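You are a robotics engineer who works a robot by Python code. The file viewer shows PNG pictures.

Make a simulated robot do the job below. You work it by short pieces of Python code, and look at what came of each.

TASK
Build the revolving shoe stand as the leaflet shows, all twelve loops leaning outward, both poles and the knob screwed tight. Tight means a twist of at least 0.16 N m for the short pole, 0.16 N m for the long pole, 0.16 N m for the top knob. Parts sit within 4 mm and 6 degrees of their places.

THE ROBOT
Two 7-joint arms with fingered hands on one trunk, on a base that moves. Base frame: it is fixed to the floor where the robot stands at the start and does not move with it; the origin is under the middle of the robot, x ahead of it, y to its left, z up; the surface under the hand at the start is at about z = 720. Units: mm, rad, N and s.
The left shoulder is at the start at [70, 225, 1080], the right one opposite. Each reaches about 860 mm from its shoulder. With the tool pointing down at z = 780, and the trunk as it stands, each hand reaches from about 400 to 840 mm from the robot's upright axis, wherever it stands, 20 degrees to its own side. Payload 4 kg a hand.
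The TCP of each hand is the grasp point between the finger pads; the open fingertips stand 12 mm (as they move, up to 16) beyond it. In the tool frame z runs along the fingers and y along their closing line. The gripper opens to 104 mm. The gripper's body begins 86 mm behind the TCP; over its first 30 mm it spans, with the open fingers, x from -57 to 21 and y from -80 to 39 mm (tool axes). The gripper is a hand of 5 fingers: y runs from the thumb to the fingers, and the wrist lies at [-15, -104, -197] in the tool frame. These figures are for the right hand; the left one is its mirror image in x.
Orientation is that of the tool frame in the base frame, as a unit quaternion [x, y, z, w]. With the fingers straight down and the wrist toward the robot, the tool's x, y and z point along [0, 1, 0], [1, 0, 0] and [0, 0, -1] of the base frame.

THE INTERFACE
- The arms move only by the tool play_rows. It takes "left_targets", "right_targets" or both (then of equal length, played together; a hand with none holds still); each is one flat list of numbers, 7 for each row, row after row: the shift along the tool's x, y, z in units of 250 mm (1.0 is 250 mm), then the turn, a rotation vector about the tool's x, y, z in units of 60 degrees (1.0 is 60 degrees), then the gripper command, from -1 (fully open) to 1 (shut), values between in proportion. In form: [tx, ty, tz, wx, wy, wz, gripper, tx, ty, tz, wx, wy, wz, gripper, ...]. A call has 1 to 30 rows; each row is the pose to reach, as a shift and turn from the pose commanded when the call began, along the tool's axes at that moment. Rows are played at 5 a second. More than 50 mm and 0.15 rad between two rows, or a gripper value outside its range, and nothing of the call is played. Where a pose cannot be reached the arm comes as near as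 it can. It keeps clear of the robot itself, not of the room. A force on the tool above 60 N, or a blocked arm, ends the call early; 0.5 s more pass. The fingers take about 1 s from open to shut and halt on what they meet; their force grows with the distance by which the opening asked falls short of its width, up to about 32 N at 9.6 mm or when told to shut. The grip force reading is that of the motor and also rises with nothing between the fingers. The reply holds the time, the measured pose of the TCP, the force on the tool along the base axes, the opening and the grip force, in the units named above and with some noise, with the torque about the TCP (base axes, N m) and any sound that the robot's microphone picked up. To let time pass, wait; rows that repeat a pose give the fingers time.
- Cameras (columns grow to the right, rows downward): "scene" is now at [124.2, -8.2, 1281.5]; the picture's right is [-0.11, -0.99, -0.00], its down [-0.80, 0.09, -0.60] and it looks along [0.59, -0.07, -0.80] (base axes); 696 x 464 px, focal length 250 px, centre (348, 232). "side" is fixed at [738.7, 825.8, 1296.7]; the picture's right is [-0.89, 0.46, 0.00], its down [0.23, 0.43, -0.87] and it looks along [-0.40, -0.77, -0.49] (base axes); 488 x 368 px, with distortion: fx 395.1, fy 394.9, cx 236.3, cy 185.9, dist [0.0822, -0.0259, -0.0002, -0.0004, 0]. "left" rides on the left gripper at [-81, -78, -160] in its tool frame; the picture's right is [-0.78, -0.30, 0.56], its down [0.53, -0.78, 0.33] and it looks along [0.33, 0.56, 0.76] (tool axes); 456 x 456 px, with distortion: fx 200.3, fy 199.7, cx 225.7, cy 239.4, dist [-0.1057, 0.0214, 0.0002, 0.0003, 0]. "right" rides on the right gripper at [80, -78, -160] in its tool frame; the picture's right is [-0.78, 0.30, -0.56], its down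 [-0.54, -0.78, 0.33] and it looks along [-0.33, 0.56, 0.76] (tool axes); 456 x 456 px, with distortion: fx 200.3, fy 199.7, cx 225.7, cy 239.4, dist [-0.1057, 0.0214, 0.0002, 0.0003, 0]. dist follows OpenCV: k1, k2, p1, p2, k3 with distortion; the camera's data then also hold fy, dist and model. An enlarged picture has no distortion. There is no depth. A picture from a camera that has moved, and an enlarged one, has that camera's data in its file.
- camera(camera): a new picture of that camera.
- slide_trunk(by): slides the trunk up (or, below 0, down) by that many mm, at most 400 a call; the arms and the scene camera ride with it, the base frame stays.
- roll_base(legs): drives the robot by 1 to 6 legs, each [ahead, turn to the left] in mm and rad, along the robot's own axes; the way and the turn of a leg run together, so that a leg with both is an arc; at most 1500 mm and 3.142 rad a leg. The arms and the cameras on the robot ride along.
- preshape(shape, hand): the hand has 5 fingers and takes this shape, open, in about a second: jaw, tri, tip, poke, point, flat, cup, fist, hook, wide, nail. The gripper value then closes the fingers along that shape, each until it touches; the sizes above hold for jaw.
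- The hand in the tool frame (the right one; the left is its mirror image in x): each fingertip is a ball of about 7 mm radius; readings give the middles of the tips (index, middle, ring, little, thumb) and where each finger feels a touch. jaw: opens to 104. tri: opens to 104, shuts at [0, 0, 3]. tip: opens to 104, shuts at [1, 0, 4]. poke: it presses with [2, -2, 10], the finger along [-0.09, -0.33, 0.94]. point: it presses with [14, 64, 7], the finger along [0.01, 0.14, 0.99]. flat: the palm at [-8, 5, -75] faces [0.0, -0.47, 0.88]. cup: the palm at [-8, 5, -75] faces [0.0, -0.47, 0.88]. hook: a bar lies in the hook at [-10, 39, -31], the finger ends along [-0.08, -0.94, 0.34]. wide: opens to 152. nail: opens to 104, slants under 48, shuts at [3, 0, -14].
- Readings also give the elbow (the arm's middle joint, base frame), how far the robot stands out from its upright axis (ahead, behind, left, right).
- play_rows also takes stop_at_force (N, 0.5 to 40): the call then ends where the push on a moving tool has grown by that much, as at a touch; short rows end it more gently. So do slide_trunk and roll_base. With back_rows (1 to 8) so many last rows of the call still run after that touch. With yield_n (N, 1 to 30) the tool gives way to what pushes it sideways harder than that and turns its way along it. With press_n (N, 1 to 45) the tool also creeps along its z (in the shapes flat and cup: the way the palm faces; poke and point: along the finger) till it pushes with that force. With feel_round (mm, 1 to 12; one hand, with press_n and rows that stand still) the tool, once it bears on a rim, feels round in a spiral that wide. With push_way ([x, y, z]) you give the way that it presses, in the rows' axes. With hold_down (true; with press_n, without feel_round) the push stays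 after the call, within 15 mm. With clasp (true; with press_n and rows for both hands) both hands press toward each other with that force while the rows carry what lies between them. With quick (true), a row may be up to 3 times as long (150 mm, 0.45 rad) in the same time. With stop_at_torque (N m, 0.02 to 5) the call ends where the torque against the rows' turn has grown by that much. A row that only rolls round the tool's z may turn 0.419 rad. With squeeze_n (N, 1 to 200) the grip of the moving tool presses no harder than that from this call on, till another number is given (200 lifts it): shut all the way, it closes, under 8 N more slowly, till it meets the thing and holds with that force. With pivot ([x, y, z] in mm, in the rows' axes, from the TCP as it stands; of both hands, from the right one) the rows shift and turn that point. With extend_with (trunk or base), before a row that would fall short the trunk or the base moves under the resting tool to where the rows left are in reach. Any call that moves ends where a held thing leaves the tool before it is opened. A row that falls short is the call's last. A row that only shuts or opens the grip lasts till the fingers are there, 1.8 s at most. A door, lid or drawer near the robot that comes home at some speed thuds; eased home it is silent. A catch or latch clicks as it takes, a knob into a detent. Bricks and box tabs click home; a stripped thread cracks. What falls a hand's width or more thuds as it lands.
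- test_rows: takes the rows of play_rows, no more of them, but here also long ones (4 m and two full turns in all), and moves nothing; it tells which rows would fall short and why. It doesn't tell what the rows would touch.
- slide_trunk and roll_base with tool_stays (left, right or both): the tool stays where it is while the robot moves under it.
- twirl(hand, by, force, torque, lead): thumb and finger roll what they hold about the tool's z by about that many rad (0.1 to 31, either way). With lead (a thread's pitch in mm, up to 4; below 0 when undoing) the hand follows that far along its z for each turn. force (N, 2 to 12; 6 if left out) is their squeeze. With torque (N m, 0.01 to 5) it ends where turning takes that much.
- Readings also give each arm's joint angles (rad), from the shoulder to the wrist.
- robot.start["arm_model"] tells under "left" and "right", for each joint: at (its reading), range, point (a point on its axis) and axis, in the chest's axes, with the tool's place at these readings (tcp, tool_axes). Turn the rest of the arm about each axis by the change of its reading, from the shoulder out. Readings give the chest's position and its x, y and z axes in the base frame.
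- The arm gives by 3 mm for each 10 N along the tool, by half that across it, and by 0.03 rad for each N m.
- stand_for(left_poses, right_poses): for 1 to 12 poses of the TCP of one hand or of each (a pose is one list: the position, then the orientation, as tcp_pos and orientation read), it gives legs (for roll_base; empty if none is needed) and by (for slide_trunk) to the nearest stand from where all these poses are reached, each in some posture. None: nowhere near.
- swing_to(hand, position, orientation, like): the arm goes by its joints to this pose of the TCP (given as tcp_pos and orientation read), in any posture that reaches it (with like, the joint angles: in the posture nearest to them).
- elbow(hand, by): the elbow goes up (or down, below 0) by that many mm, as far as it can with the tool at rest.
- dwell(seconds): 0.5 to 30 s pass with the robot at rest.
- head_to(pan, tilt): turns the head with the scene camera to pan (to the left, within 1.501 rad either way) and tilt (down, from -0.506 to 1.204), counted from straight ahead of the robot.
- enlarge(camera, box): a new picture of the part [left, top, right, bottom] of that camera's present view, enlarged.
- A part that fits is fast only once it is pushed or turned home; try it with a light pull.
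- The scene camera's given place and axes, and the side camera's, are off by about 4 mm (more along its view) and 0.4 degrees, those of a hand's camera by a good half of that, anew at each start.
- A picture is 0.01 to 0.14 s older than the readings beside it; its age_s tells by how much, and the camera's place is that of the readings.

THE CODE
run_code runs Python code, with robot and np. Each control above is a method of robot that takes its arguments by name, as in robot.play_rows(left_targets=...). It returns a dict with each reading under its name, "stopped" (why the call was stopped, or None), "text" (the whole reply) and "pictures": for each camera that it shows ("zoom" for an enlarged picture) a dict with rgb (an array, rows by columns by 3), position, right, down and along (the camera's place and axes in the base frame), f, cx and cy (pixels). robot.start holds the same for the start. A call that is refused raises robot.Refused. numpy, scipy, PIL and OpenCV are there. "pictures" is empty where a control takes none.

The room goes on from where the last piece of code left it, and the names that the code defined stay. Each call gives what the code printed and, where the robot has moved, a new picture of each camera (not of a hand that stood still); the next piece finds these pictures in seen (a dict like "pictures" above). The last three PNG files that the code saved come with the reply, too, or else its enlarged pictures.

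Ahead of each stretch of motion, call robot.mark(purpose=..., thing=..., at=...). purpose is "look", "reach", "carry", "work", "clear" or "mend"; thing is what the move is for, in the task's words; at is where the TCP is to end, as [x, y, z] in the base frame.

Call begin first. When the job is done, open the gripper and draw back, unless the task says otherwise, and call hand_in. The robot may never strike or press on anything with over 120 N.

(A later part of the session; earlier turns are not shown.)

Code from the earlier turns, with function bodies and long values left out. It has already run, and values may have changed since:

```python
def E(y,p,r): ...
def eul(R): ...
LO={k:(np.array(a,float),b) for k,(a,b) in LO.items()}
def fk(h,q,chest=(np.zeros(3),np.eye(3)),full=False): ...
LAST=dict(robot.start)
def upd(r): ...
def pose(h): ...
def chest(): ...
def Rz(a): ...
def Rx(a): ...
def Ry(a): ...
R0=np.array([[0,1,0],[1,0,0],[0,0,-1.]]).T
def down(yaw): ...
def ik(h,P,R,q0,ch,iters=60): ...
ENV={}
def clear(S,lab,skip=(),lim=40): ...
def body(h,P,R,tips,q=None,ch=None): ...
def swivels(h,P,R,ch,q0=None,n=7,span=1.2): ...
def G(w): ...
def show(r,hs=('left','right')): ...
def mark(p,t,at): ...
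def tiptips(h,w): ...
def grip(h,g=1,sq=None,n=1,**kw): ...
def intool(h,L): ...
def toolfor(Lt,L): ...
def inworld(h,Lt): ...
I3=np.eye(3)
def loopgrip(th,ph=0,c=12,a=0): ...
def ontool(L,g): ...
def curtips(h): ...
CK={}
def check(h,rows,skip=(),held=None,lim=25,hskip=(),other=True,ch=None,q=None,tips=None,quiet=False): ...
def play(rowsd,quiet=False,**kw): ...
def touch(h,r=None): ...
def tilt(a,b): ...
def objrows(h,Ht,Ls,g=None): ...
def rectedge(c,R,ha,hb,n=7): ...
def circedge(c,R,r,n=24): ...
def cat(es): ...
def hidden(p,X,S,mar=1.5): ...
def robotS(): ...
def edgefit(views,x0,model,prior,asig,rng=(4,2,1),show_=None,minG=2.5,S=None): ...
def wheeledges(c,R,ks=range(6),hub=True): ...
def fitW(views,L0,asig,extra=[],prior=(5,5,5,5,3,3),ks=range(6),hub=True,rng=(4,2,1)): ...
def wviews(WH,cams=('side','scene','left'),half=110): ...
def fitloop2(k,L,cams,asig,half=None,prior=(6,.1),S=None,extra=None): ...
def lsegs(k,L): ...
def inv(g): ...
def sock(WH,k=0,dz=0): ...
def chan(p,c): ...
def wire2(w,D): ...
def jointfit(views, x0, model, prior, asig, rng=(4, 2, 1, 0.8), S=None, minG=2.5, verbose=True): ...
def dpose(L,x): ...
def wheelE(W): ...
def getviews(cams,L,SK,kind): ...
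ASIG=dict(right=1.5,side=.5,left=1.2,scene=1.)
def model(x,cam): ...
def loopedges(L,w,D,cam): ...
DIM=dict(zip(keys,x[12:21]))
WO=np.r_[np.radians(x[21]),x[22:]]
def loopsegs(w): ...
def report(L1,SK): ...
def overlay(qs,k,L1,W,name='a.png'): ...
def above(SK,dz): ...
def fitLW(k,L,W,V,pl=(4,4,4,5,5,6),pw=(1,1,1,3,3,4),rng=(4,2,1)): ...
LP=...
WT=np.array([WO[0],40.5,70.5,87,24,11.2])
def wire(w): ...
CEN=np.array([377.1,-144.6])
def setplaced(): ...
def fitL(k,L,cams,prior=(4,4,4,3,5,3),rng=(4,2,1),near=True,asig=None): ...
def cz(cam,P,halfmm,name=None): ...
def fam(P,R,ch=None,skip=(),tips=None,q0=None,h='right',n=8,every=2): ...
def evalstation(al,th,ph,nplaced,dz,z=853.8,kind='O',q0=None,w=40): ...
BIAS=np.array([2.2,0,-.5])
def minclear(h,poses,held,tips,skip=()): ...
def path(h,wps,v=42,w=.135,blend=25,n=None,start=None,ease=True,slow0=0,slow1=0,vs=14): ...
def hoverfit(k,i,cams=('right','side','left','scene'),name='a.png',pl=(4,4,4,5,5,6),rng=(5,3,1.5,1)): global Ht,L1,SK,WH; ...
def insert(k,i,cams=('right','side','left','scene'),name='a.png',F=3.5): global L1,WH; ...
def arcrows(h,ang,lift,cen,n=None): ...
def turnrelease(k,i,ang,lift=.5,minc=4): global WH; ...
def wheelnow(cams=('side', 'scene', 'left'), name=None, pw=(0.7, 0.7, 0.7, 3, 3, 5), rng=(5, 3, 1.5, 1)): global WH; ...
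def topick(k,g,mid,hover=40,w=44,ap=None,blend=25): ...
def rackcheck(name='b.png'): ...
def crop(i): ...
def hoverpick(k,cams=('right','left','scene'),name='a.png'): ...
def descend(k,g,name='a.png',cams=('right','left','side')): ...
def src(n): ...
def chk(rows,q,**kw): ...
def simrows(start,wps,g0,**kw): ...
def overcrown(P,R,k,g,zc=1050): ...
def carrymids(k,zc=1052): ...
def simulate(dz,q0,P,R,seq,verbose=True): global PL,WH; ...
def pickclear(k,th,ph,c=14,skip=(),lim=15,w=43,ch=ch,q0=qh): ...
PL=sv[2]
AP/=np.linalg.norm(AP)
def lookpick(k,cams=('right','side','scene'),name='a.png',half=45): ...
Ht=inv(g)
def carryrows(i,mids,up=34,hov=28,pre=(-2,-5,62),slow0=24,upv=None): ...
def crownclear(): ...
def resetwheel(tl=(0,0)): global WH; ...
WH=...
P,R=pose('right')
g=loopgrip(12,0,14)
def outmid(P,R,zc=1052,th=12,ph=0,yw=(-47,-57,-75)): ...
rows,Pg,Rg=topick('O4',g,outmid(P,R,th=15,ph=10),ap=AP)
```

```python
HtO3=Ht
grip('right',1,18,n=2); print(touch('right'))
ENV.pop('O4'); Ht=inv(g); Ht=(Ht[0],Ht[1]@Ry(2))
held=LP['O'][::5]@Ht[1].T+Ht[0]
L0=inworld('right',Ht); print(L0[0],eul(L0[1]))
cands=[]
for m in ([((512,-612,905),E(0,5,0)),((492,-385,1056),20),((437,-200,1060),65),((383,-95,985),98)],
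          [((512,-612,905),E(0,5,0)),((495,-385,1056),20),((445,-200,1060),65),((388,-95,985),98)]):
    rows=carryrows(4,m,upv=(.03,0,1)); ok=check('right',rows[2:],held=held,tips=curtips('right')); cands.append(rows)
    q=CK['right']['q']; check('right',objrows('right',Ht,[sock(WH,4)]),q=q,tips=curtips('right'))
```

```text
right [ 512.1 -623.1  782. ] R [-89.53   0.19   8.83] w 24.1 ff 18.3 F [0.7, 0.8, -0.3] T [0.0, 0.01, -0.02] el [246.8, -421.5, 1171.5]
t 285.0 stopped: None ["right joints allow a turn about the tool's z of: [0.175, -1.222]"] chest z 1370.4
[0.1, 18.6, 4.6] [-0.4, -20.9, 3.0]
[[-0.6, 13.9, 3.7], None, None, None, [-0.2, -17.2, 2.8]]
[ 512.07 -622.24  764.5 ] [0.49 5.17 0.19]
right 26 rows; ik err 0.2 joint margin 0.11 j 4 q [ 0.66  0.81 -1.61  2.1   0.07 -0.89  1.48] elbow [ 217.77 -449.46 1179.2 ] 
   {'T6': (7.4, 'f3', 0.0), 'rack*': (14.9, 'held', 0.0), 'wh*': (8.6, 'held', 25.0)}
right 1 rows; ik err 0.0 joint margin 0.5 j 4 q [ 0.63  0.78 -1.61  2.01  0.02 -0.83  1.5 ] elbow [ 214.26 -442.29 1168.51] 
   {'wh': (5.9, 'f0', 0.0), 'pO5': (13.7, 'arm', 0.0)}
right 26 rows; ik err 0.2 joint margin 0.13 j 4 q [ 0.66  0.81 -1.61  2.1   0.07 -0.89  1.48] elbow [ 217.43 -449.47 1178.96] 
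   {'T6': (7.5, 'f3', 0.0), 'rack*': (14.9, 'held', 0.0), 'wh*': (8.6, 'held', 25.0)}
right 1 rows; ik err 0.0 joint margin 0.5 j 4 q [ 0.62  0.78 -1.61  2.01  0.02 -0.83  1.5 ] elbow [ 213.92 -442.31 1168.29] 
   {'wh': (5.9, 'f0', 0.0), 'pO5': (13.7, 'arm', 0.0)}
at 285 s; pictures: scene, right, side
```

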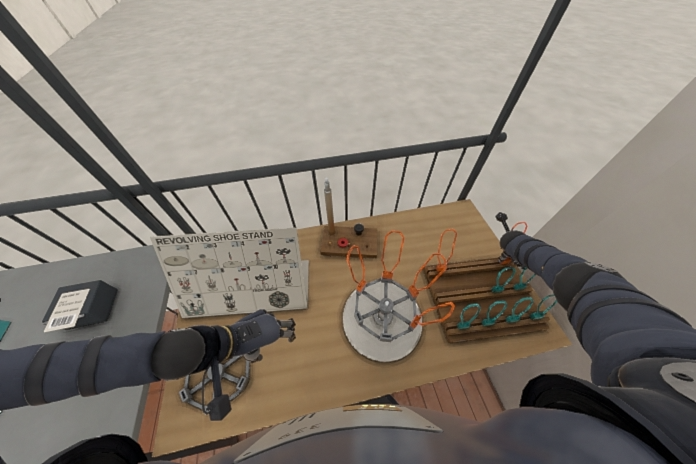

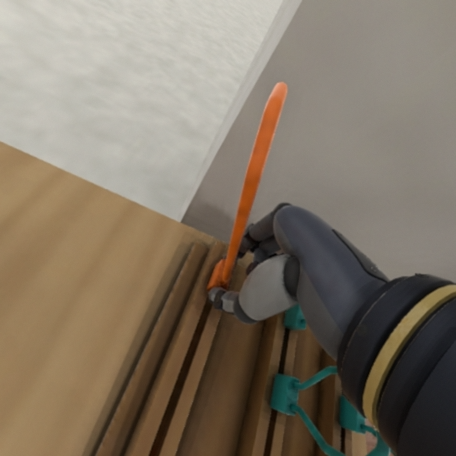

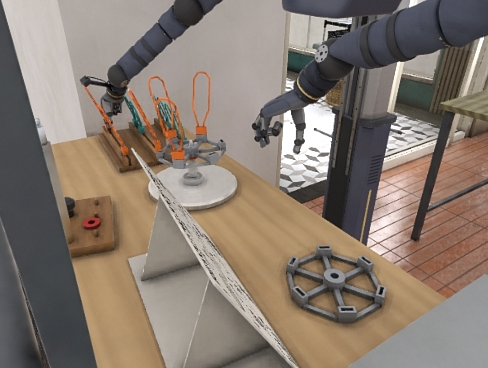

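```python
rows=cands[1]
mark('carry','orange loop',rows[-1][0]); r=play({'right':rows}); print(touch('right'))
if not r['stopped']:
    r=upd(robot.elbow(hand='right',by=70)); show(r,['right']); print(LAST['right_joint angles'])
    hoverfit('O4',4)
```

```text
right [350.9 -59.8 902.2] R [17.46  0.94 15.85] w 23.4 ff 18.5 F [-0.2, -0.6, -0.9] T [0.0, 0.02, -0.01] el [223.5, -447.6, 1180.3]
t 291.1 stopped: None ["right joints allow a turn about the tool's z of: [1.92, -5.76]"] chest z 1370.1
[[0.4, 14.1, 3.4], None, None, None, [-0.3, -16.5, 3.2]]
right [351.4 -59.6 902.2] R [17.43  0.79 15.82] w 23.4 ff 18.1 F [-0.4, 1.4, -0.8] T [-0.02, 0.01, -0.03] el [309.2, -418.7, 1250.5]
t 292.4 stopped: None [] chest z 1370.4
[1.154, 0.672, -2.199, 2.093, -0.063, -0.895, 2.019]
  shifts {'right': [1.2, 2.9], 'side': [-0.1, 0.1], 'left': [-1.2, 1.4], 'scene': [0.1, 0.5]} n {'right': [126, 27], 'side': [168, 123], 'left': [177, 68], 'scene': [118, 21]} med 0.44
  dL [-0.28  0.56 -2.76  0.07 -0.25  0.71] wheel [ 377.7  -141.63  854.2 ] [-130.83   -0.18   -3.04]
tab tip in socket frame [-0.96 -2.77  3.46] rot [-1.19  0.71 -1.01]
at 292 s; pictures: scene, right, side, a.png
```

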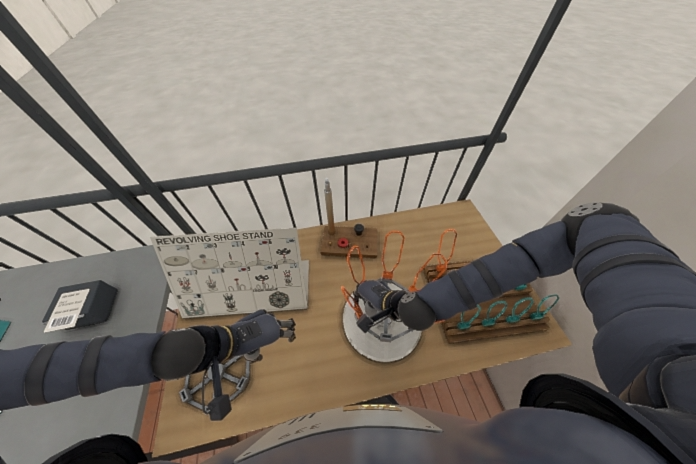

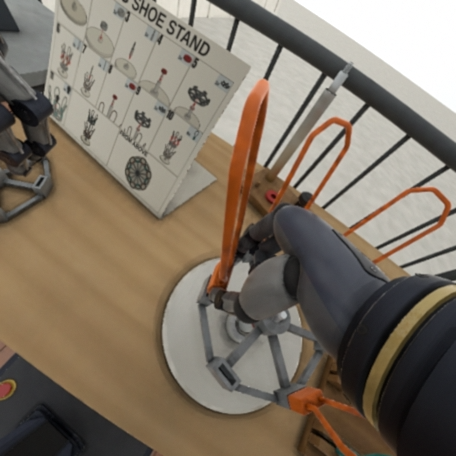

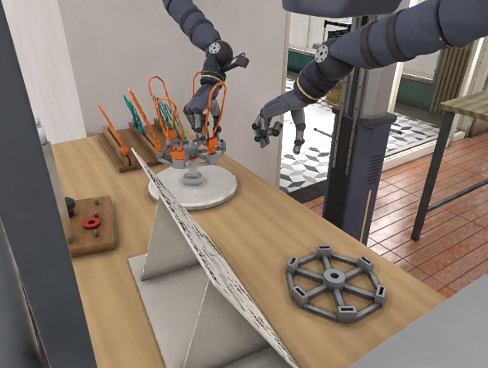

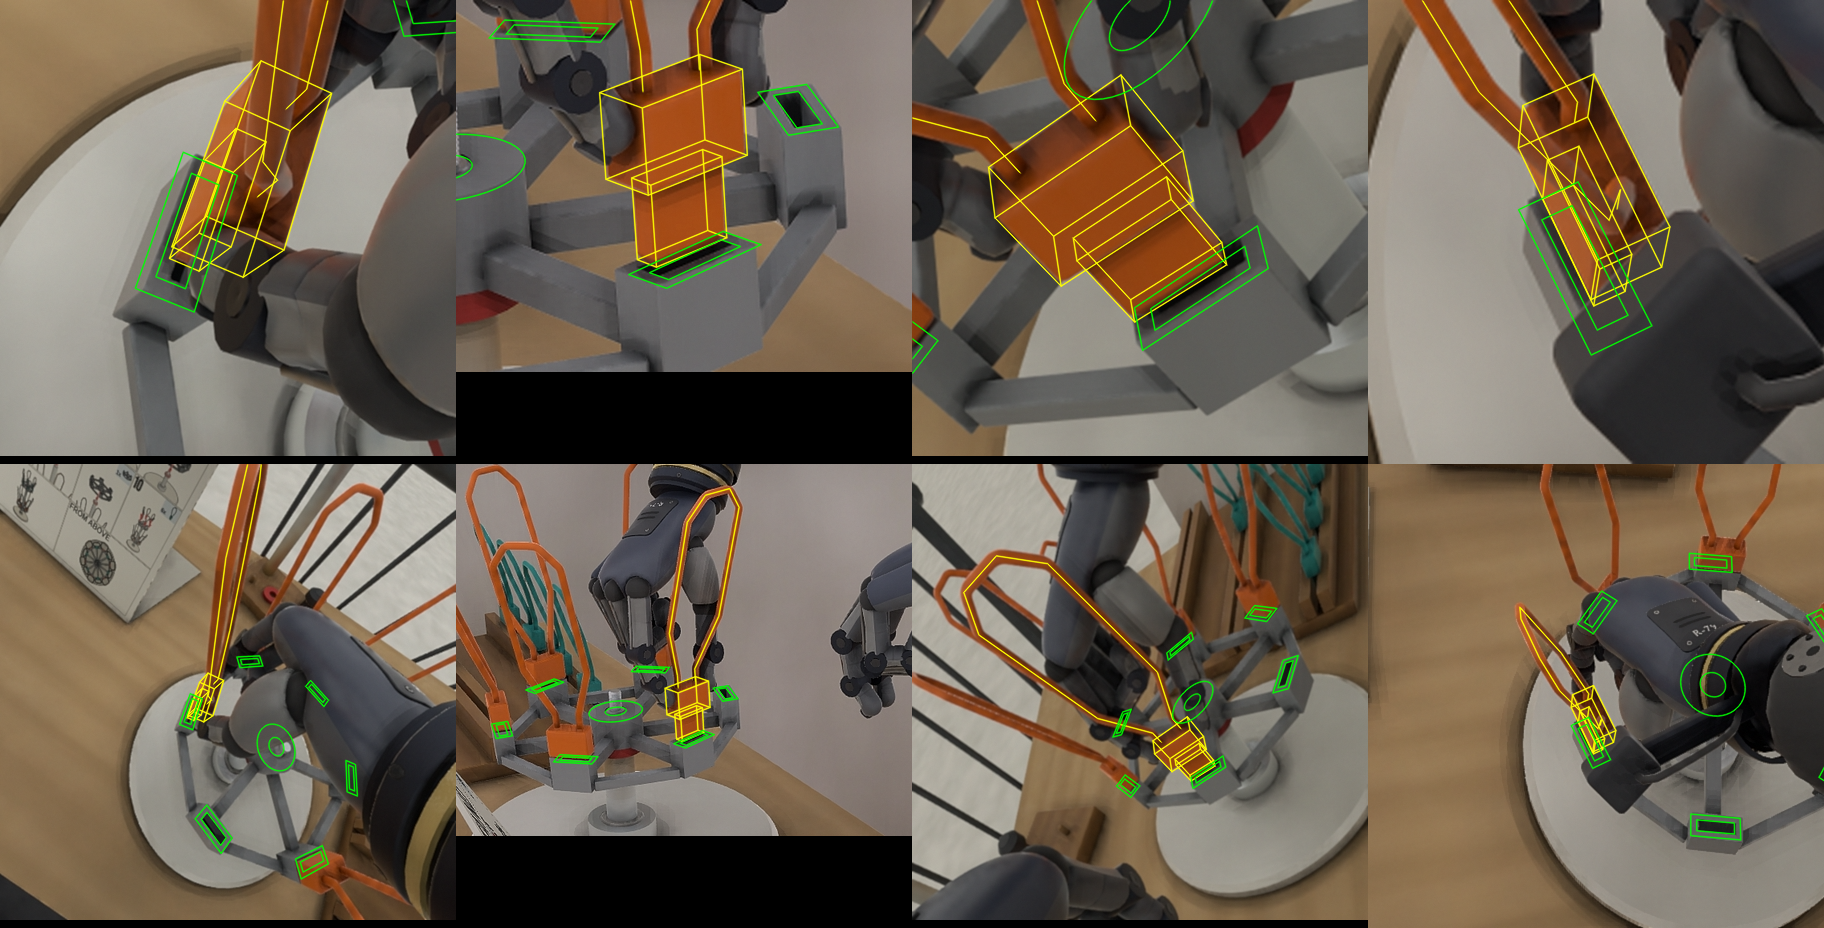

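```python
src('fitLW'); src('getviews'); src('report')
WH=(np.r_[CEN,854.5],E(-132.34,.17,-2.2)); setplaced()
def fitall(k,L,W,V,pl=(3,3,3,3,3,3),pw=(.5,.5,.5,1,1,1.5),rng=(3,2,1.5,1),placed=None):
    kind=k[0]; w=WO if kind=='O' else WT; col='o' if kind=='O' else 't'; placed=list(PL.values()) if placed is None else placed
    free=[j for j in range(6) if j not in [v%6 for v in placed]]; we=cat(wheeledges(np.zeros(3),I3,free))
    def model(x,cam):
        W_=dpose(W,x[6:12]); E_=[loopedges(dpose(L,x[:6]),w,DIM,cam)+(col,),(W_[0]+we[0]@W_[1].T,we[1]@W_[1].T,we[2]@W_[1].T,np.ones(len(we[0]),bool),'g')]
        for n,j in enumerate(placed): S_=sock(W_,j); E_.append(loopedges((S_[0],S_[1]@Ry(x[12+n])),w,DIM,cam)+(col,))
        return E_
    cams=sorted(set(c for c,_ in V))
    x,qs=jointfit(V,np.r_[np.zeros(12),[1.]*len(placed)],model,list(pl)+list(pw)+[1.5]*len(placed),{c:ASIG[c] for c in cams},rng)
    L1=dpose(L,x[:6]); W1_=dpose(W,x[6:12]); print('  dL',x[:6],'wheel',W1_[0],eul(W1_[1])); return L1,W1_,qs
L=inworld('right',Ht); SK=sock(WH,4); V=getviews(('right','side','left','scene'),L,SK,'O')
L1,W_,qs=fitall('O4',L,WH,V); report(L1,sock(W_,4)); overlay(qs,'O4',L1,W_,'a.png')
```

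```text
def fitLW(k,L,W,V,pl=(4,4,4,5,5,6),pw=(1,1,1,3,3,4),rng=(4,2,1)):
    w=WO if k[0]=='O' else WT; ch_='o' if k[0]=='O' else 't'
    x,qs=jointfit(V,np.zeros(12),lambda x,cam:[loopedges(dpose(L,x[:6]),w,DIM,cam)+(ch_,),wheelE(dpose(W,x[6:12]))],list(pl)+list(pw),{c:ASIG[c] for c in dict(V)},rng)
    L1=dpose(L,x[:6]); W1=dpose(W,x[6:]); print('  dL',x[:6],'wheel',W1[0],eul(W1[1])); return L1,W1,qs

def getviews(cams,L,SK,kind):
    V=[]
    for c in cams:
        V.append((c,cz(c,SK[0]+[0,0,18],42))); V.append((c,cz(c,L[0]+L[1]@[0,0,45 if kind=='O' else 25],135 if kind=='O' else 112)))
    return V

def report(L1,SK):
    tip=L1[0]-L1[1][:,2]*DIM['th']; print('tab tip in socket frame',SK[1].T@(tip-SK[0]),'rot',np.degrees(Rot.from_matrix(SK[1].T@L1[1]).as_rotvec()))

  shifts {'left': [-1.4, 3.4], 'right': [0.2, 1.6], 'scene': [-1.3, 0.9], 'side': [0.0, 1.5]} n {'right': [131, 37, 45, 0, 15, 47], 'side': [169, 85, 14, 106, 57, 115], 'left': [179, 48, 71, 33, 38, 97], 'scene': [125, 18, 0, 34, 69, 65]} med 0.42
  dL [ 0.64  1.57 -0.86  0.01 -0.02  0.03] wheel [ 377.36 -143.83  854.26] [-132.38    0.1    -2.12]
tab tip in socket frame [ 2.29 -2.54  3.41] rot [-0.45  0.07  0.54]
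at 292 s; pictures: a.png
```

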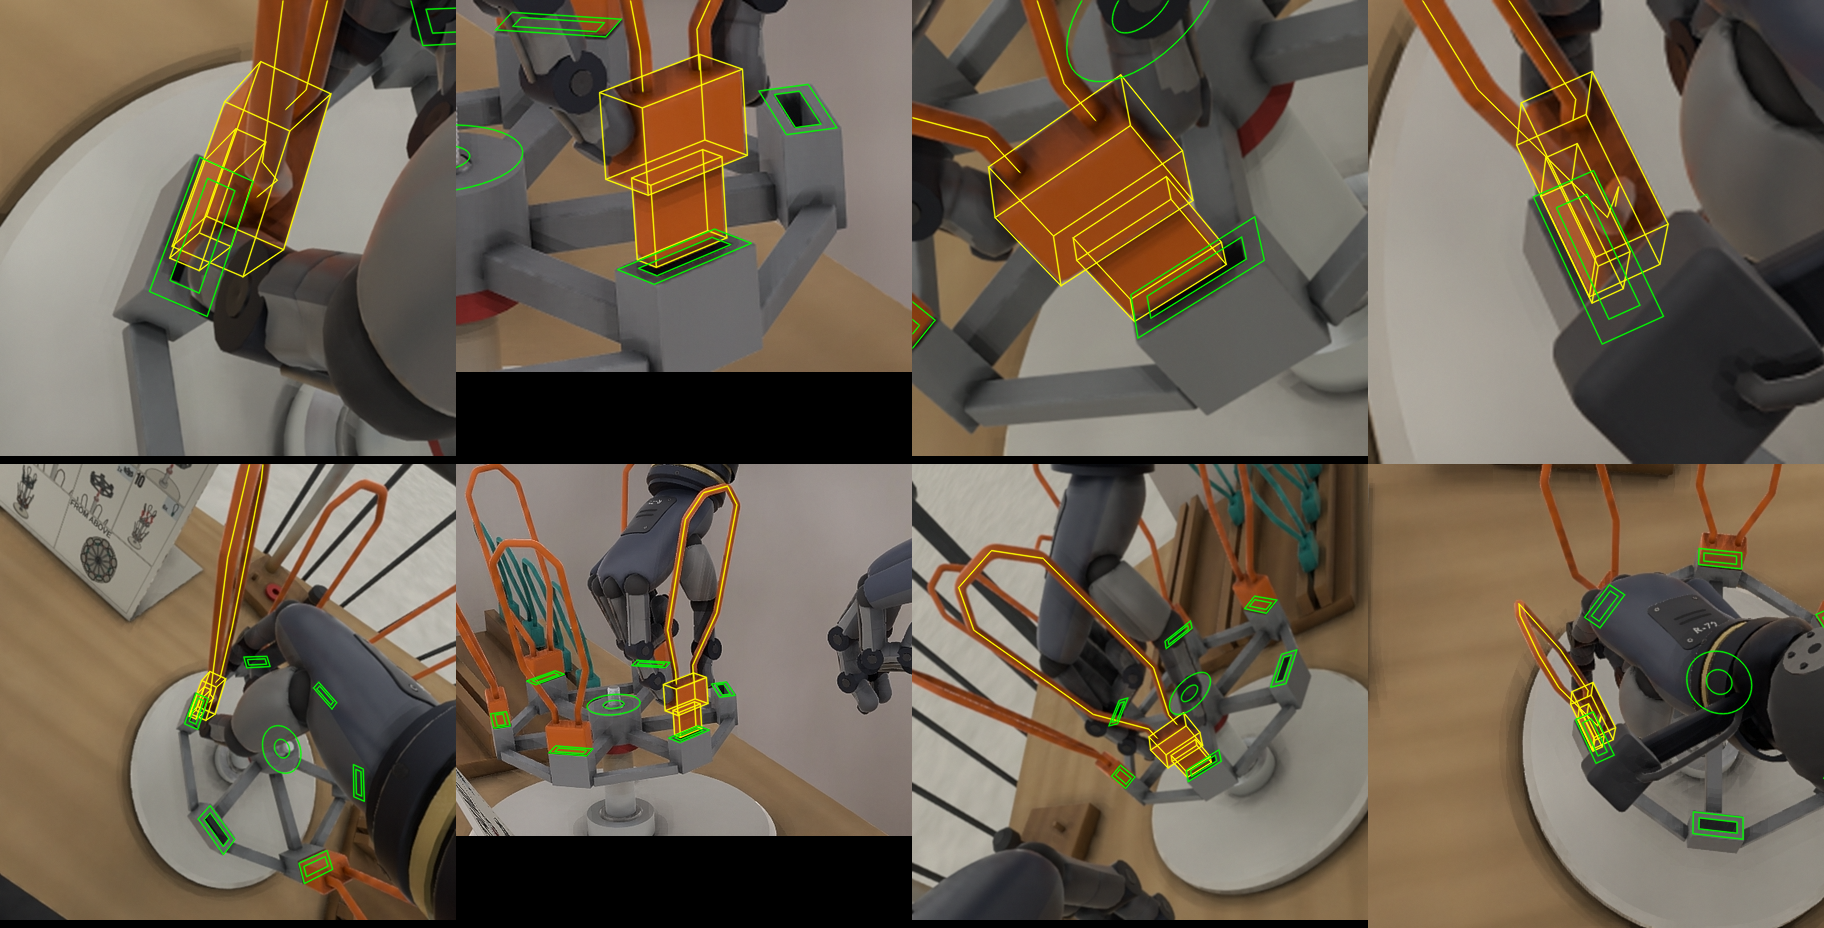

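```python
WH=W_; Ht=intool('right',L1); setplaced()
def hoverfit(k,i,cams=('right','side','left','scene'),name='a.png',pl=(4,4,4,5,5,6),pw=(.5,.5,.5,1,1,1.5),rng=(5,3,1.5,1)):
    global Ht,WH,SK,L1
    L=inworld('right',Ht); L=(L[0]+BIAS,L[1]); SK=sock(WH,i); V=getviews(cams,L,SK,k[0])
    L1,WH,qs=fitall(k,L,WH,V,pl=pl,pw=pw,rng=rng); SK=sock(WH,i); report(L1,SK); overlay(qs,k,L1,WH,name); Ht=intool('right',L1)
def insert(k,i,cams=('right','side','left','scene'),name='a.png',F=3.5,zs=(24.5,22.5,19,14.5,10,5.5,1.5,-2,-4)):
    global WH,L1
    SK=sock(WH,i); mark('work','orange loop' if k[0]=='O' else 'teal loop',toolfor(Ht,SK)[0])
    rows=objrows('right',Ht,[above(SK,z) for z in zs])
    r=play({'right':rows},stop_at_force=F); L=inworld('right',Ht); print('depth by arm',SK[1].T@(L[0]-SK[0]),touch('right'))
    V=getviews(cams,L,SK,k[0]); L1,WH,qs=fitall(k,L,WH,V,pw=(.7,.7,.7,3,3,3),rng=(6,4,2,1)); S1=sock(WH,i); report(L1,S1); overlay(qs,k,L1,WH,name)
    return (S1[1].T@(L1[0]-S1[0]))[2]
gap=insert('O4',4); print(gap)
```

```text
right [349.6 -62.  875. ] R [16.99  1.75 15.87] w 23.2 ff 17.9 F [-0.3, 0.9, 0.7] T [0.02, -0.03, 0.04] el [305.5, -412.9, 1236.1]
t 294.5 stopped: None ["right joints allow a turn about the tool's z of: [2.094, -5.76]"] chest z 1370.8
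depth by arm [-0.31 -0.07 -3.73] [[-0.5, 14.0, 3.8], None, None, None, [0.2, -16.7, 2.6]]
  shifts {'left': [-0.9, 0.6], 'right': [0.1, 2.1], 'scene': [-0.7, 0.8], 'side': [-0.0, 1.0]} n {'right': [144, 36, 23, 0, 11, 37], 'side': [171, 41, 8, 94, 61, 115], 'left': [172, 18, 66, 16, 37, 85], 'scene': [122, 21, 0, 41, 66, 79]} med 0.44
  dL [-1.89  0.02  1.43  0.35 -0.16  0.26] wheel [ 376.88 -143.78  854.33] [-131.32   -0.81   -0.34]
tab tip in socket frame [  0.98  -0.21 -19.28] rot [ 0.32 -2.29 -0.69]
0.7668906596262175
at 294 s; pictures: scene, right, side, a.png
```

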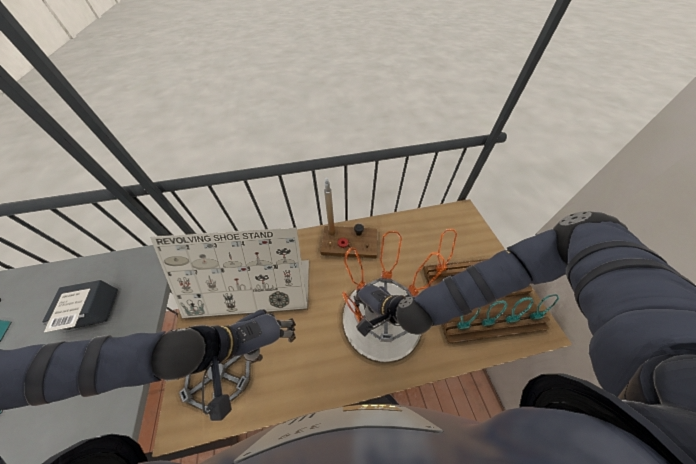

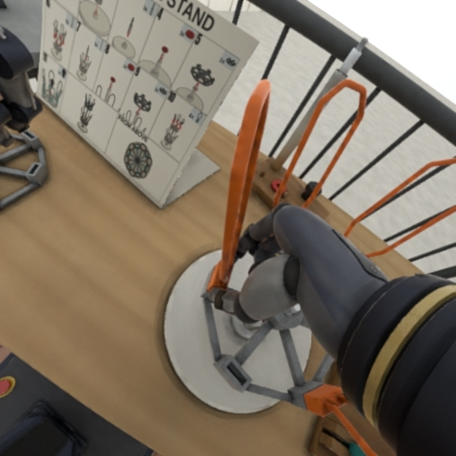

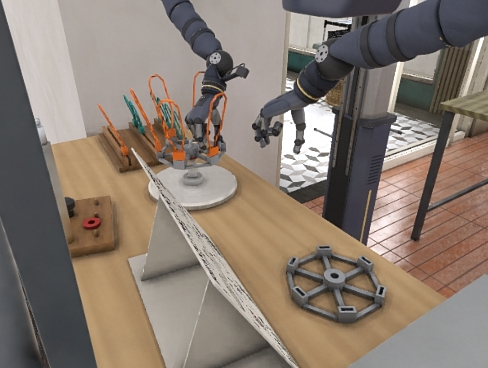

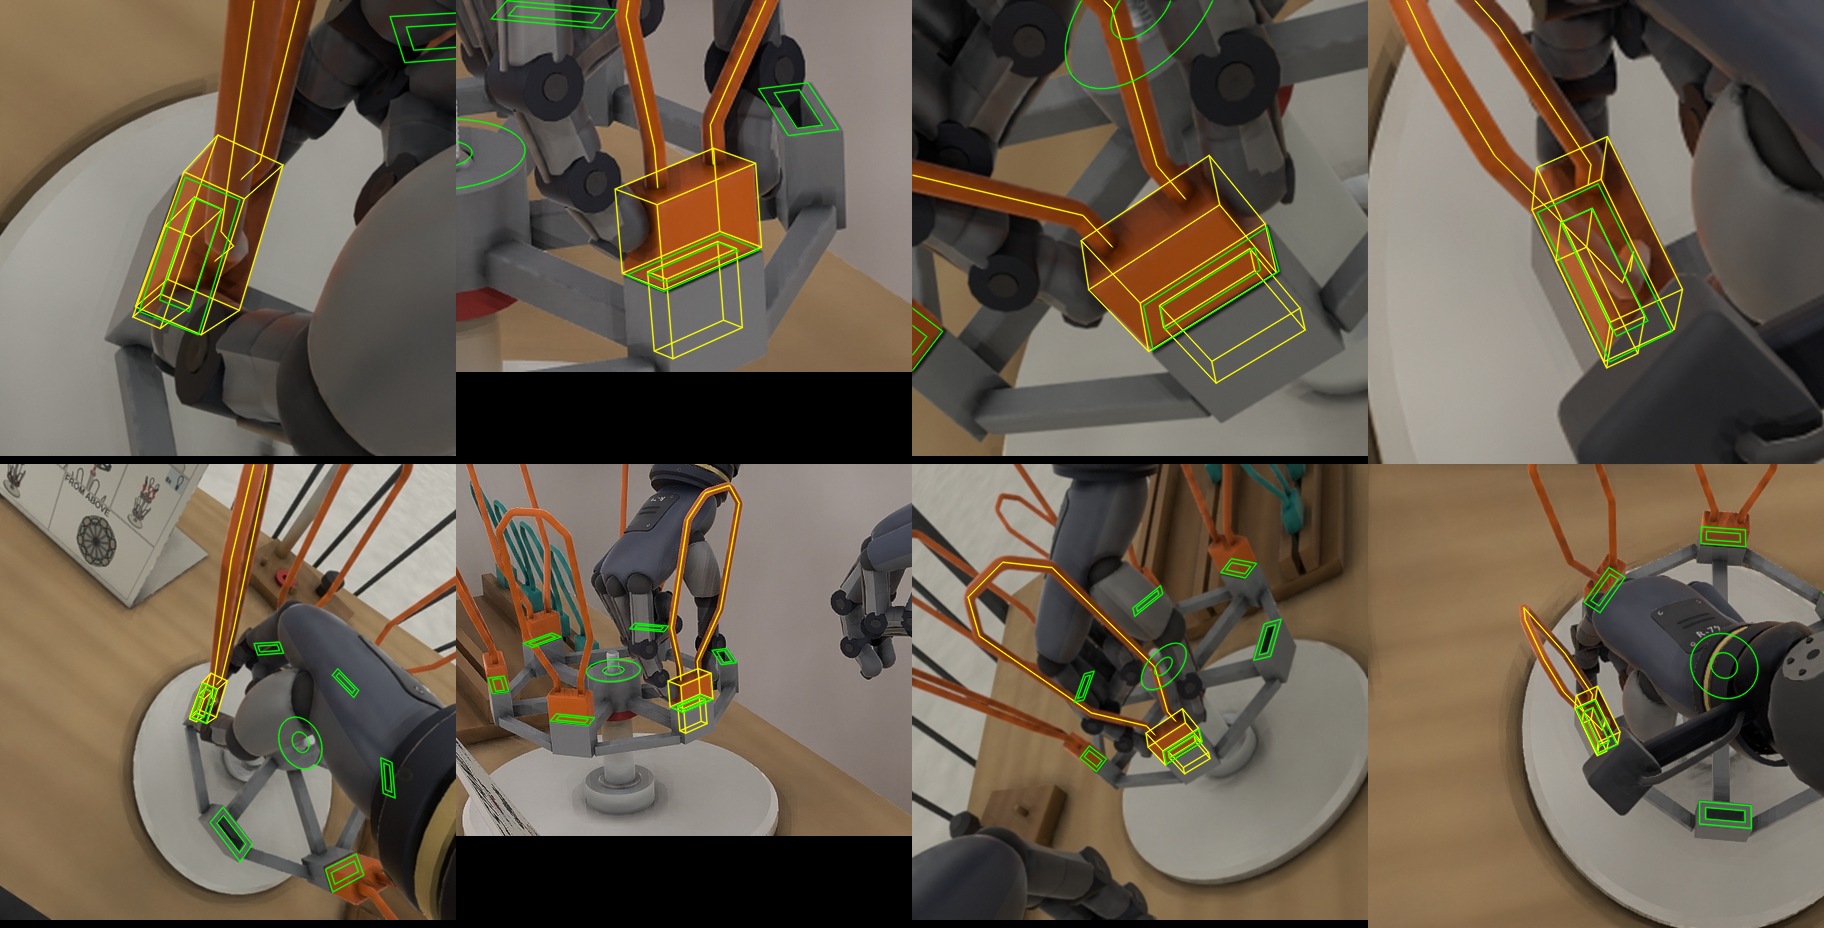

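```python
resetwheel()
def simlast(ang,th,ph,c=15,w=40):
    global WH,PL
    sv=(dict(ENV),WH,dict(PL)); out=[]
    try:
        rows=arcrows('right',ang,.5,CEN); q=np.array(LAST['right_joint angles']); q,d=chk(rows,q,tips=curtips('right'),skip=list(ENV))
        WH=(WH[0],Rz(ang)@WH[1]); PL['O4']=4; setplaced(); P,R=rows[-1][:2]
        gg=loopgrip(th,ph,c); Pg,Rg=ontool(LO['O1'],gg)
        wps=outmid(P,R,th=18,ph=12)[:3]+[((470,-300,1052),down(-78)@Ry(15)@Rx(14)),(Pg+AP*210,Rg),(Pg+AP*40,Rg),(Pg,Rg)]
        rows=simrows((P,R),wps,G(w)); q,d=chk(rows,q,tips=tiptips('right',w)); out.append(d)
        ENV.pop('O1'); H=inv(gg); SK=sock(WH,5); L0=LO['O1']; hd=LP['O'][::5]@H[1].T+H[0]
        W=[(L0[0]+L0[1][:,2]*34,L0[1])]+[(np.array(p,float),E(y,0,0)) for p,y in [((512,-380,960),0),((490,-330,1058),20),((440,-200,1062),65),((385,-95,1000),SKY(SK)-6)]]+[(SK[0]+[0,0,75],SK[1]),(SK[0]+[0,0,28],SK[1]),SK]
        rows=simrows((Pg,Rg),[toolfor(H,L) for L in W],1,blend=22); q,d=chk(rows,q,tips=tiptips('right',26),held=hd,hskip=('rack','wh')); out.append(d)
    finally:
        ENV.clear(); ENV.update(sv[0]); WH=sv[1]; PL=sv[2]
    print(ang,th,ph)
    for d in out: print('   ',str(d).replace('np.float64','').replace('array',''))
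def SKY(SK): return eul(SK[1])[0]
for ang in (-55,-61,-67):
    for th,ph in ((16,13),(19,14)): simlast(ang,th,ph)
```

```text
-55 16 13
    {'err': (0.1), 'mg': (0.19), 'near': {'pO4': (8.7, 'th', 0.0), 'pO2': (1.1, 'arm', 15.5), 'O1': (0.7, 'th', 17.0), 'rack': (2.4, 'f0', 17.0)}, 'el': ([ 249., -441., 1195.])}
    {'err': (0.2), 'mg': (0.22), 'near': {'pO2': (2.3, 'arm', 0.5), 'wh': (4.4, 'f0', 23.0)}, 'el': ([ 263., -433., 1201.])}
-55 19 14
    {'err': (0.1), 'mg': (0.19), 'near': {'pO4': (8.7, 'th', 0.0), 'pO2': (1.2, 'arm', 15.5), 'O1': (1.6, 'th', 17.0), 'rack': (2.1, 'f0', 17.0)}, 'el': ([ 242., -446., 1196.])}
    {'err': (0.2), 'mg': (0.22), 'near': {'pO2': (1.6, 'arm', 0.5), 'wh': (4.2, 'f0', 23.0)}, 'el': ([ 261., -437., 1203.])}
-61 16 13
    {'err': (0.1), 'mg': (0.19), 'near': {'pO4': (8.7, 'th', 0.0), 'O1': (0.7, 'th', 17.0), 'pO2': (0.8, 'arm', 15.5), 'rack': (2.4, 'f0', 17.0)}, 'el': ([ 248., -441., 1195.])}
    {'err': (0.2), 'mg': (0.22), 'near': {'pO2': (1.7, 'arm', 0.5), 'wh': (4.4, 'f0', 23.0)}, 'el': ([ 263., -430., 1197.])}
-61 19 14
    {'err': (0.1), 'mg': (0.19), 'near': {'pO4': (8.7, 'th', 0.0), 'O1': (1.6, 'th', 17.0), 'pO2': (1.3, 'arm', 15.5), 'rack': (2.1, 'f0', 17.0)}, 'el': ([ 241., -446., 1195.])}
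    {'err': (0.2), 'mg': (0.22), 'near': {'pO2': (1.8, 'arm', 0.5), 'wh': (4.2, 'f0', 23.0)}, 'el': ([ 259., -434., 1198.])}
-67 16 13
    {'err': (0.1), 'mg': (0.19), 'near': {'pO4': (8.7, 'th', 0.0), 'O1': (0.7, 'th', 17.0), 'pO2': (2.6, 'arm', 15.5), 'rack': (2.4, 'f0', 17.0)}, 'el': ([ 247., -441., 1194.])}
    {'err': (0.2), 'mg': (0.21), 'near': {'pO2': (4.1, 'arm', 0.5), 'wh': (4.4, 'f0', 22.0)}, 'el': ([ 263., -426., 1193.])}
-67 19 14
    {'err': (0.1), 'mg': (0.19), 'near': {'pO4': (8.7, 'th', 0.0), 'O1': (1.6, 'th', 17.0), 'pO2': (0.9, 'arm', 15.5), 'rack': (2.1, 'f0', 17.0)}, 'el': ([ 240., -446., 1194.])}
    {'err': (0.2), 'mg': (0.22), 'near': {'pO2': (1.6, 'arm', 0.5), 'wh': (4.2, 'f0', 22.0)}, 'el': ([ 259., -431., 1194.])}
at 294 s; pictures: none, as the robot has not moved
```

```python
def o1wps(P,R,gg,extra=6,bias=np.zeros(3)):
    Pg,Rg=ontool(LO['O1'],gg); Pg=Pg-bias
    return outmid(P,R,th=18,ph=12)[:3]+[((475,-310,1052),down(-80)@Ry(15)@Rx(18)),(Pg+AP*200+[0,-15,0],Rg@Rx(extra+2)),(Pg+AP*90+[0,-4,0],Rg@Rx(extra+1)),(Pg+AP*40,Rg@Rx(extra))],Pg,Rg
def o1carry(H,L0,SK,hov=28,bias=np.zeros(3)):
    return [(L0[0]+[1,-16,34],L0[1]),(L0[0]+[3,-30,110],L0[1])]+[(np.array(p,float),E(y,0,0)) for p,y in [((510,-395,985),2),((488,-325,1060),22),((440,-200,1062),65),((385,-95,1000),SKY(SK)-6)]]+[(SK[0]+[0,0,75],SK[1]),(SK[0]+[0,0,hov]-bias,SK[1])]
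def simlast(ang,th,ph,c=15,w=40,extra=6):
    global WH,PL
    sv=(dict(ENV),WH,dict(PL)); out=[]
    try:
        rows=arcrows('right',ang,.5,CEN); q=np.array(LAST['right_joint angles']); q,d=chk(rows,q,tips=curtips('right'),skip=list(ENV))
        WH=(WH[0],Rz(ang)@WH[1]); PL['O4']=4; setplaced(); P,R=rows[-1][:2]
        gg=loopgrip(th,ph,c); wps,Pg,Rg=o1wps(P,R,gg,extra)
        rows=simrows((P,R),wps,G(w)); q,d=chk(rows,q,tips=tiptips('right',w)); out.append(d)
        rows=simrows(rows[-1][:2],[(Pg,Rg)],G(w),v=8); q,d=chk(rows,q,tips=tiptips('right',w)); out.append(d)
        ENV.pop('O1'); H=inv(gg); SK=sock(WH,5); L0=LO['O1']; hd=LP['O'][::5]@H[1].T+H[0]
        rows=simrows((Pg,Rg),[toolfor(H,L) for L in o1carry(H,L0,SK)+[SK]],1,blend=22,slow0=24); q,d=chk(rows,q,tips=tiptips('right',26),held=hd,hskip=('rack','wh')); out.append(d)
    finally:
        ENV.clear(); ENV.update(sv[0]); WH=sv[1]; PL=sv[2]
    print(ang,th,ph)
    for d in out: print('   ',str(d).replace('np.float64','').replace('array',''))
for ang in (-62,):
    for th,ph in ((17,13),(19,14)):
        for ex in (5,8): simlast(ang,th,ph,extra=ex)
```

```text
-62 17 13
    {'err': (0.1), 'mg': (0.19), 'near': {'pO4': (8.7, 'th', 0.0), 'O1': (3.0, 'f0', 16.0)}, 'el': ([ 232., -471., 1221.])}
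    {'err': (0.0), 'mg': (0.44), 'near': {'O1': (1.1, 'th', 6.0), 'pO2': (8.2, 'arm', 4.5), 'rack': (2.4, 'f0', 6.0)}, 'el': ([ 246., -442., 1194.])}
    {'err': (0.2), 'mg': (0.22), 'near': {'rack': (9.5, 'f0', 0.0), 'pO2': (8.6, 'arm', 0.0), 'wh': (4.5, 'f0', 25.0)}, 'el': ([ 261., -431., 1196.])}
-62 17 13
    {'err': (0.1), 'mg': (0.19), 'near': {'pO4': (8.7, 'th', 0.0), 'O1': (2.4, 'f0', 16.0)}, 'el': ([ 228., -475., 1224.])}
    {'err': (0.1), 'mg': (0.44), 'near': {'O1': (1.1, 'th', 6.0), 'pO2': (8.4, 'arm', 6.0), 'rack': (2.4, 'f0', 6.0)}, 'el': ([ 246., -442., 1194.])}
    {'err': (0.2), 'mg': (0.22), 'near': {'rack': (9.5, 'f0', 0.0), 'pO2': (8.6, 'arm', 0.0), 'wh': (4.5, 'f0', 25.0)}, 'el': ([ 261., -431., 1196.])}
-62 19 14
    {'err': (0.1), 'mg': (0.19), 'near': {'pO4': (8.7, 'th', 0.0), 'O1': (2.7, 'f0', 16.0)}, 'el': ([ 227., -475., 1222.])}
    {'err': (0.0), 'mg': (0.4), 'near': {'O1': (1.6, 'th', 6.0), 'pO2': (10.5, 'arm', 3.5), 'rack': (2.1, 'f0', 6.0)}, 'el': ([ 241., -446., 1194.])}
    {'err': (0.2), 'mg': (0.22), 'near': {'rack': (9.2, 'f0', 0.0), 'pO2': (11.1, 'arm', 0.5), 'wh': (4.2, 'f0', 25.0)}, 'el': ([ 259., -434., 1197.])}
-62 19 14
    {'err': (0.1), 'mg': (0.19), 'near': {'pO4': (8.7, 'th', 0.0), 'O1': (2.0, 'f0', 16.0)}, 'el': ([ 223., -479., 1225.])}
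    {'err': (0.1), 'mg': (0.4), 'near': {'O1': (1.6, 'th', 6.0), 'pO2': (10.6, 'arm', 6.0), 'rack': (2.1, 'f0', 6.0)}, 'el': ([ 240., -446., 1194.])}
    {'err': (0.2), 'mg': (0.22), 'near': {'rack': (9.2, 'f0', 0.0), 'pO2': (11.1, 'arm', 0.5), 'wh': (4.2, 'f0', 25.0)}, 'el': ([ 258., -434., 1197.])}
at 294 s; pictures: none, as the robot has not moved
```

```python
sv=(dict(ENV),WH,dict(PL)); ch=chest(); qh=np.array(LAST['right_joint angles'])
for last in (70,78,86,94,122,130,138,146):
    PL={'O5':0,'O6':1,'O2':2,'O3':3,'O4':4}; WH=(sv[1][0],Rz(last-300)); setplaced()
    s=str(last)
    for th,ph in ((15,5),(15,8),(15,10),(20,8),(20,10)):
        gg=loopgrip(th,ph,14); P_,R_=ontool(LO['O1'],gg)
        q=min(swivels('right',P_,R_,ch,q0=[.9,.7,-1.7,1.2,.3,-1.1,2.5],n=4),key=lambda o:abs(o[3][3][2]-1195))[0]; m=30
        for d in (0,15,30,45,60):
            q,e,er,pts=ik('right',P_+AP*d,R_,q,ch); c=clear(*body('right',P_+AP*d,R_,tiptips('right',40),q,ch),lim=30); m=min([m]+[v[0] for n,v in c.items() if n[0]=='p'])
        P_,R_=ontool(sock(WH,5),gg); o=min(swivels('right',P_,R_,ch,q0=qh,n=4),key=lambda o:abs(o[3][3][2]-1200))
        c=clear(*body('right',P_,R_,tiptips('right',40),o[0],ch),lim=30); m2=min([30]+[v[0] for n,v in c.items() if n[0]=='p'])
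        s+='  (%d,%d): %.0f/%.0f'%(th,ph,m,m2)
    print(s)
ENV.clear(); ENV.update(sv[0]); WH=sv[1]; PL=sv[2]
```

```text
70  (15,5): -18/18  (15,8): -6/21  (15,10): 1/20  (20,8): -7/20  (20,10): 1/18
78  (15,5): -8/18  (15,8): 3/21  (15,10): 11/20  (20,8): 8/20  (20,10): 14/18
86  (15,5): 1/18  (15,8): 8/21  (15,10): 13/20  (20,8): -2/20  (20,10): 4/18
94  (15,5): -8/18  (15,8): -1/21  (15,10): 5/20  (20,8): -12/20  (20,10): -6/18
122  (15,5): -23/18  (15,8): -12/21  (15,10): -5/20  (20,8): -15/18  (20,10): -8/18
130  (15,5): -18/18  (15,8): -6/21  (15,10): 1/20  (20,8): -7/20  (20,10): 1/18
138  (15,5): -8/18  (15,8): 3/21  (15,10): 11/20  (20,8): 8/20  (20,10): 14/18
146  (15,5): 1/18  (15,8): 8/21  (15,10): 13/20  (20,8): -2/20  (20,10): 4/18
at 294 s; pictures: none, as the robot has not moved
```

```python
def outmid(P,R,zc=1052,th=12,ph=0,yw=(-47,-57,-75)): 
    rad=np.r_[P[:2]-CEN,0]; rad/=np.linalg.norm(rad); y0=eul(R@R0.T)[0]
    return [(P-R[:,2]*45-rad*3,R),(np.r_[(CEN+rad[:2]*45+[415,-120])/2,zc-50],down((y0+yw[0])/2-2)@Ry((15+th)/2)@Rx(ph/2)),((432,-185,zc),down(yw[1])@Ry(th)@Rx(ph)),((457,-305,zc),down(yw[2])@Ry((th+9)/2)@Rx(ph))]
def o1carry(H,L0,SK,hov=28,bias=np.zeros(3)):
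    a=SKY(SK); rad=SK[1][:,0]
    return [(L0[0]+[1,-12,34],L0[1]),(L0[0]+[3,-25,110],L0[1])]+[(np.array(p,float),E(y,0,0)) for p,y in [((510,-395,985),2),((488,-325,1060),22),((440,-200,1062),min(70,a*.62)),(np.r_[(SK[0][:2]*.55+np.array([415,-150])*.45),1000],a-8)]]+[(SK[0]+[0,0,75],SK[1]),(SK[0]+[0,0,hov]-bias,SK[1])]
for ang in (-28,-88):
    simlast(ang,17,10,c=13,w=41,extra=4)
```

```text
-28 17 10
    {'err': (0.1), 'mg': (0.18), 'near': {'pO4': (9.1, 'th', 0.0), 'O1': (4.2, 'f0', 17.0)}, 'el': ([ 250., -463., 1229.])}
    {'err': (0.0), 'mg': (0.34), 'near': {'O1': (1.5, 'th', 6.0), 'rack': (1.8, 'f0', 6.0)}, 'el': ([ 262., -434., 1201.])}
    {'err': (0.2), 'mg': (0.2), 'near': {'rack': (8.8, 'f0', 0.0), 'wh': (3.7, 'f0', 29.0)}, 'el': ([ 275., -446., 1236.])}
-88 17 10
    {'err': (0.1), 'mg': (0.1), 'near': {'pO4': (9.0, 'th', 0.0), 'O1': (4.2, 'f0', 16.0)}, 'el': ([ 232., -464., 1209.])}
    {'err': (0.0), 'mg': (0.43), 'near': {'O1': (1.5, 'th', 6.0), 'pO2': (13.6, 'arm', 6.0), 'rack': (1.8, 'f0', 6.0)}, 'el': ([ 243., -435., 1183.])}
    {'err': (0.2), 'mg': (0.16), 'near': {'rack': (8.8, 'f0', 0.0), 'wh': (3.7, 'f0', 21.0)}, 'el': ([ 264., -411., 1178.])}
at 294 s; pictures: none, as the robot has not moved
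```

```python
ok=turnrelease('O4',4,-28,lift=1.0); print(ok)
if ok:
    WH=(WH[0],tilt(1.5,0)@Rz(eul(WH[1])[0])); wheelnow(name='a.png'); resetwheel()
```

```text
right 6 rows; ik err 0.2 joint margin 0.39 j 3 q [ 0.98  0.56 -2.02  1.96  0.03 -1.23  2.27] elbow [ 305.67 -384.91 1202.74] 
   {}
  at end {'pO3': (20.6, 'f0')}
right [391.3 -60.  876.4] R [-11.18   1.52  16.27] w 23.4 ff 18.1 F [0.2, 1.2, 1.1] T [-0.04, 0.01, -0.01] el [306.3, -385.7, 1201.5]
t 296.0 stopped: None ["right joints allow a turn about the tool's z of: [1.745, -6.109]"] chest z 1370.7
open 42.2 [1.5, 0.4, -0.3] [0.974, 0.564, -2.018, 1.962, 0.016, -1.23, 2.272] [306.3, -385.7, 1201.5]
True
  shifts {'side': [0.1, -0.0], 'scene': [0.3, 0.8], 'left': [-0.6, -0.9]} n {'side': [26, 44, 53, 110, 101, 119], 'scene': [6, 11, 0, 93, 76, 62], 'left': [22, 81, 61, 16, 43, 106]} med 0.39
wheel [ 376.43 -145.16  855.32] [-159.41   -0.8    -0.76] gap,lean {'O5': [-0.2, 1.5], 'O6': [-0.7, 0.8], 'O2': [-0.0, 1.5], 'O3': [0.3, -0.5], 'O4': [0.4, -0.9]}
at 297 s; pictures: scene, right, side, a.png
```

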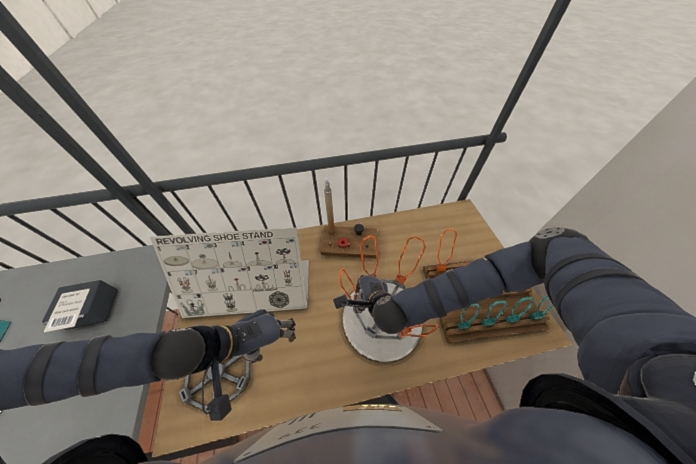

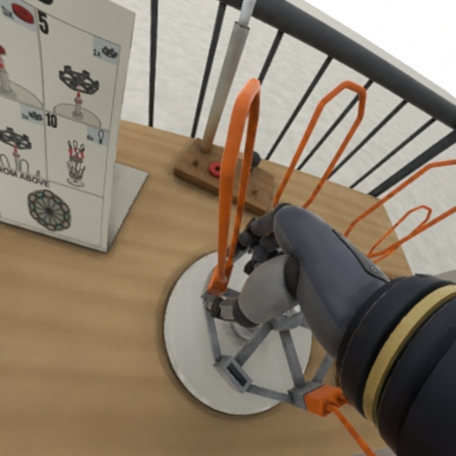

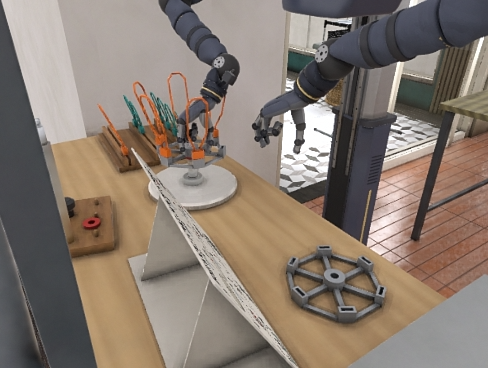

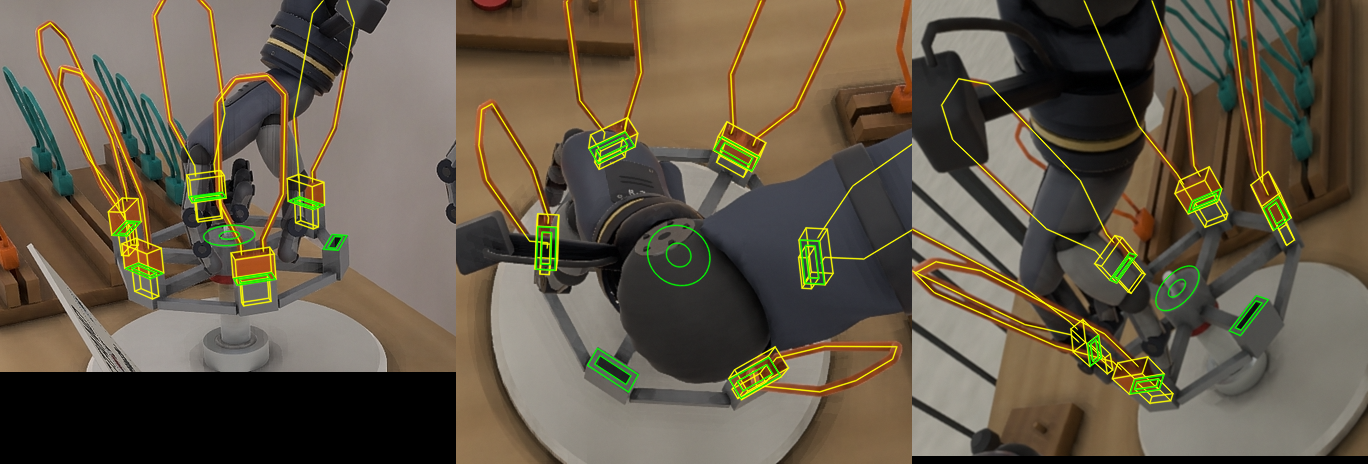

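```python
P,R=pose('right'); g=loopgrip(17,10,12.5)
wps,Pg,Rg=o1wps(P,R,g,3,BIAS); wps[-1]=wps[-1]+(G(41),)
rows=path('right',wps); ok=check('right',rows)
check('right',path('right',[(Pg,Rg)],start=rows[-1][:2],v=8),q=CK['right']['q'],tips=tiptips('right',41))
if ok and check('right',rows,quiet=True) and CK['right']['mg']>.1 and crownclear()>7:
    mark('reach','orange loop',Pg); r=play({'right':rows}); lookpick('O1',cams=('right','side','scene','left'))
```

```text
right 18 rows; ik err 0.1 joint margin 0.18 j 4 q [ 0.91  0.86 -1.71  1.39  0.64 -1.06  2.62] elbow [ 249.4  -461.71 1227.8 ] 
   {'pO3': (19.6, 'f0', 0.0), 'pO4': (10.8, 'th', 0.0), 'pO2': (20.4, 'f0', 7.5), 'O1': (5.8, 'f0', 17.0)}
right 7 rows; ik err 0.0 joint margin 0.34 j 7 q [ 0.86  0.75 -1.73  1.22  0.59 -1.03  2.66] elbow [ 260.23 -434.37 1201.42] 
   {'O1': (1.9, 'th', 6.0), 'pO6': (13.1, 'arm', 6.0), 'pO2': (18.4, 'arm', 6.0), 'rack': (2.2, 'f0', 6.0)}
right [ 508.4 -381.6  820. ] R [-86.15  12.37  14.05] w 39.9 ff 0.1 F [0.1, -0.9, -1.1] T [-0.02, -0.01, 0.02] el [247.1, -461.5, 1226.5]
t 301.6 stopped: None ["right joints allow a turn about the tool's z of: [1.92, -1.396]"] chest z 1371.1
at 302 s; pictures: scene, right, side, a.png
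```

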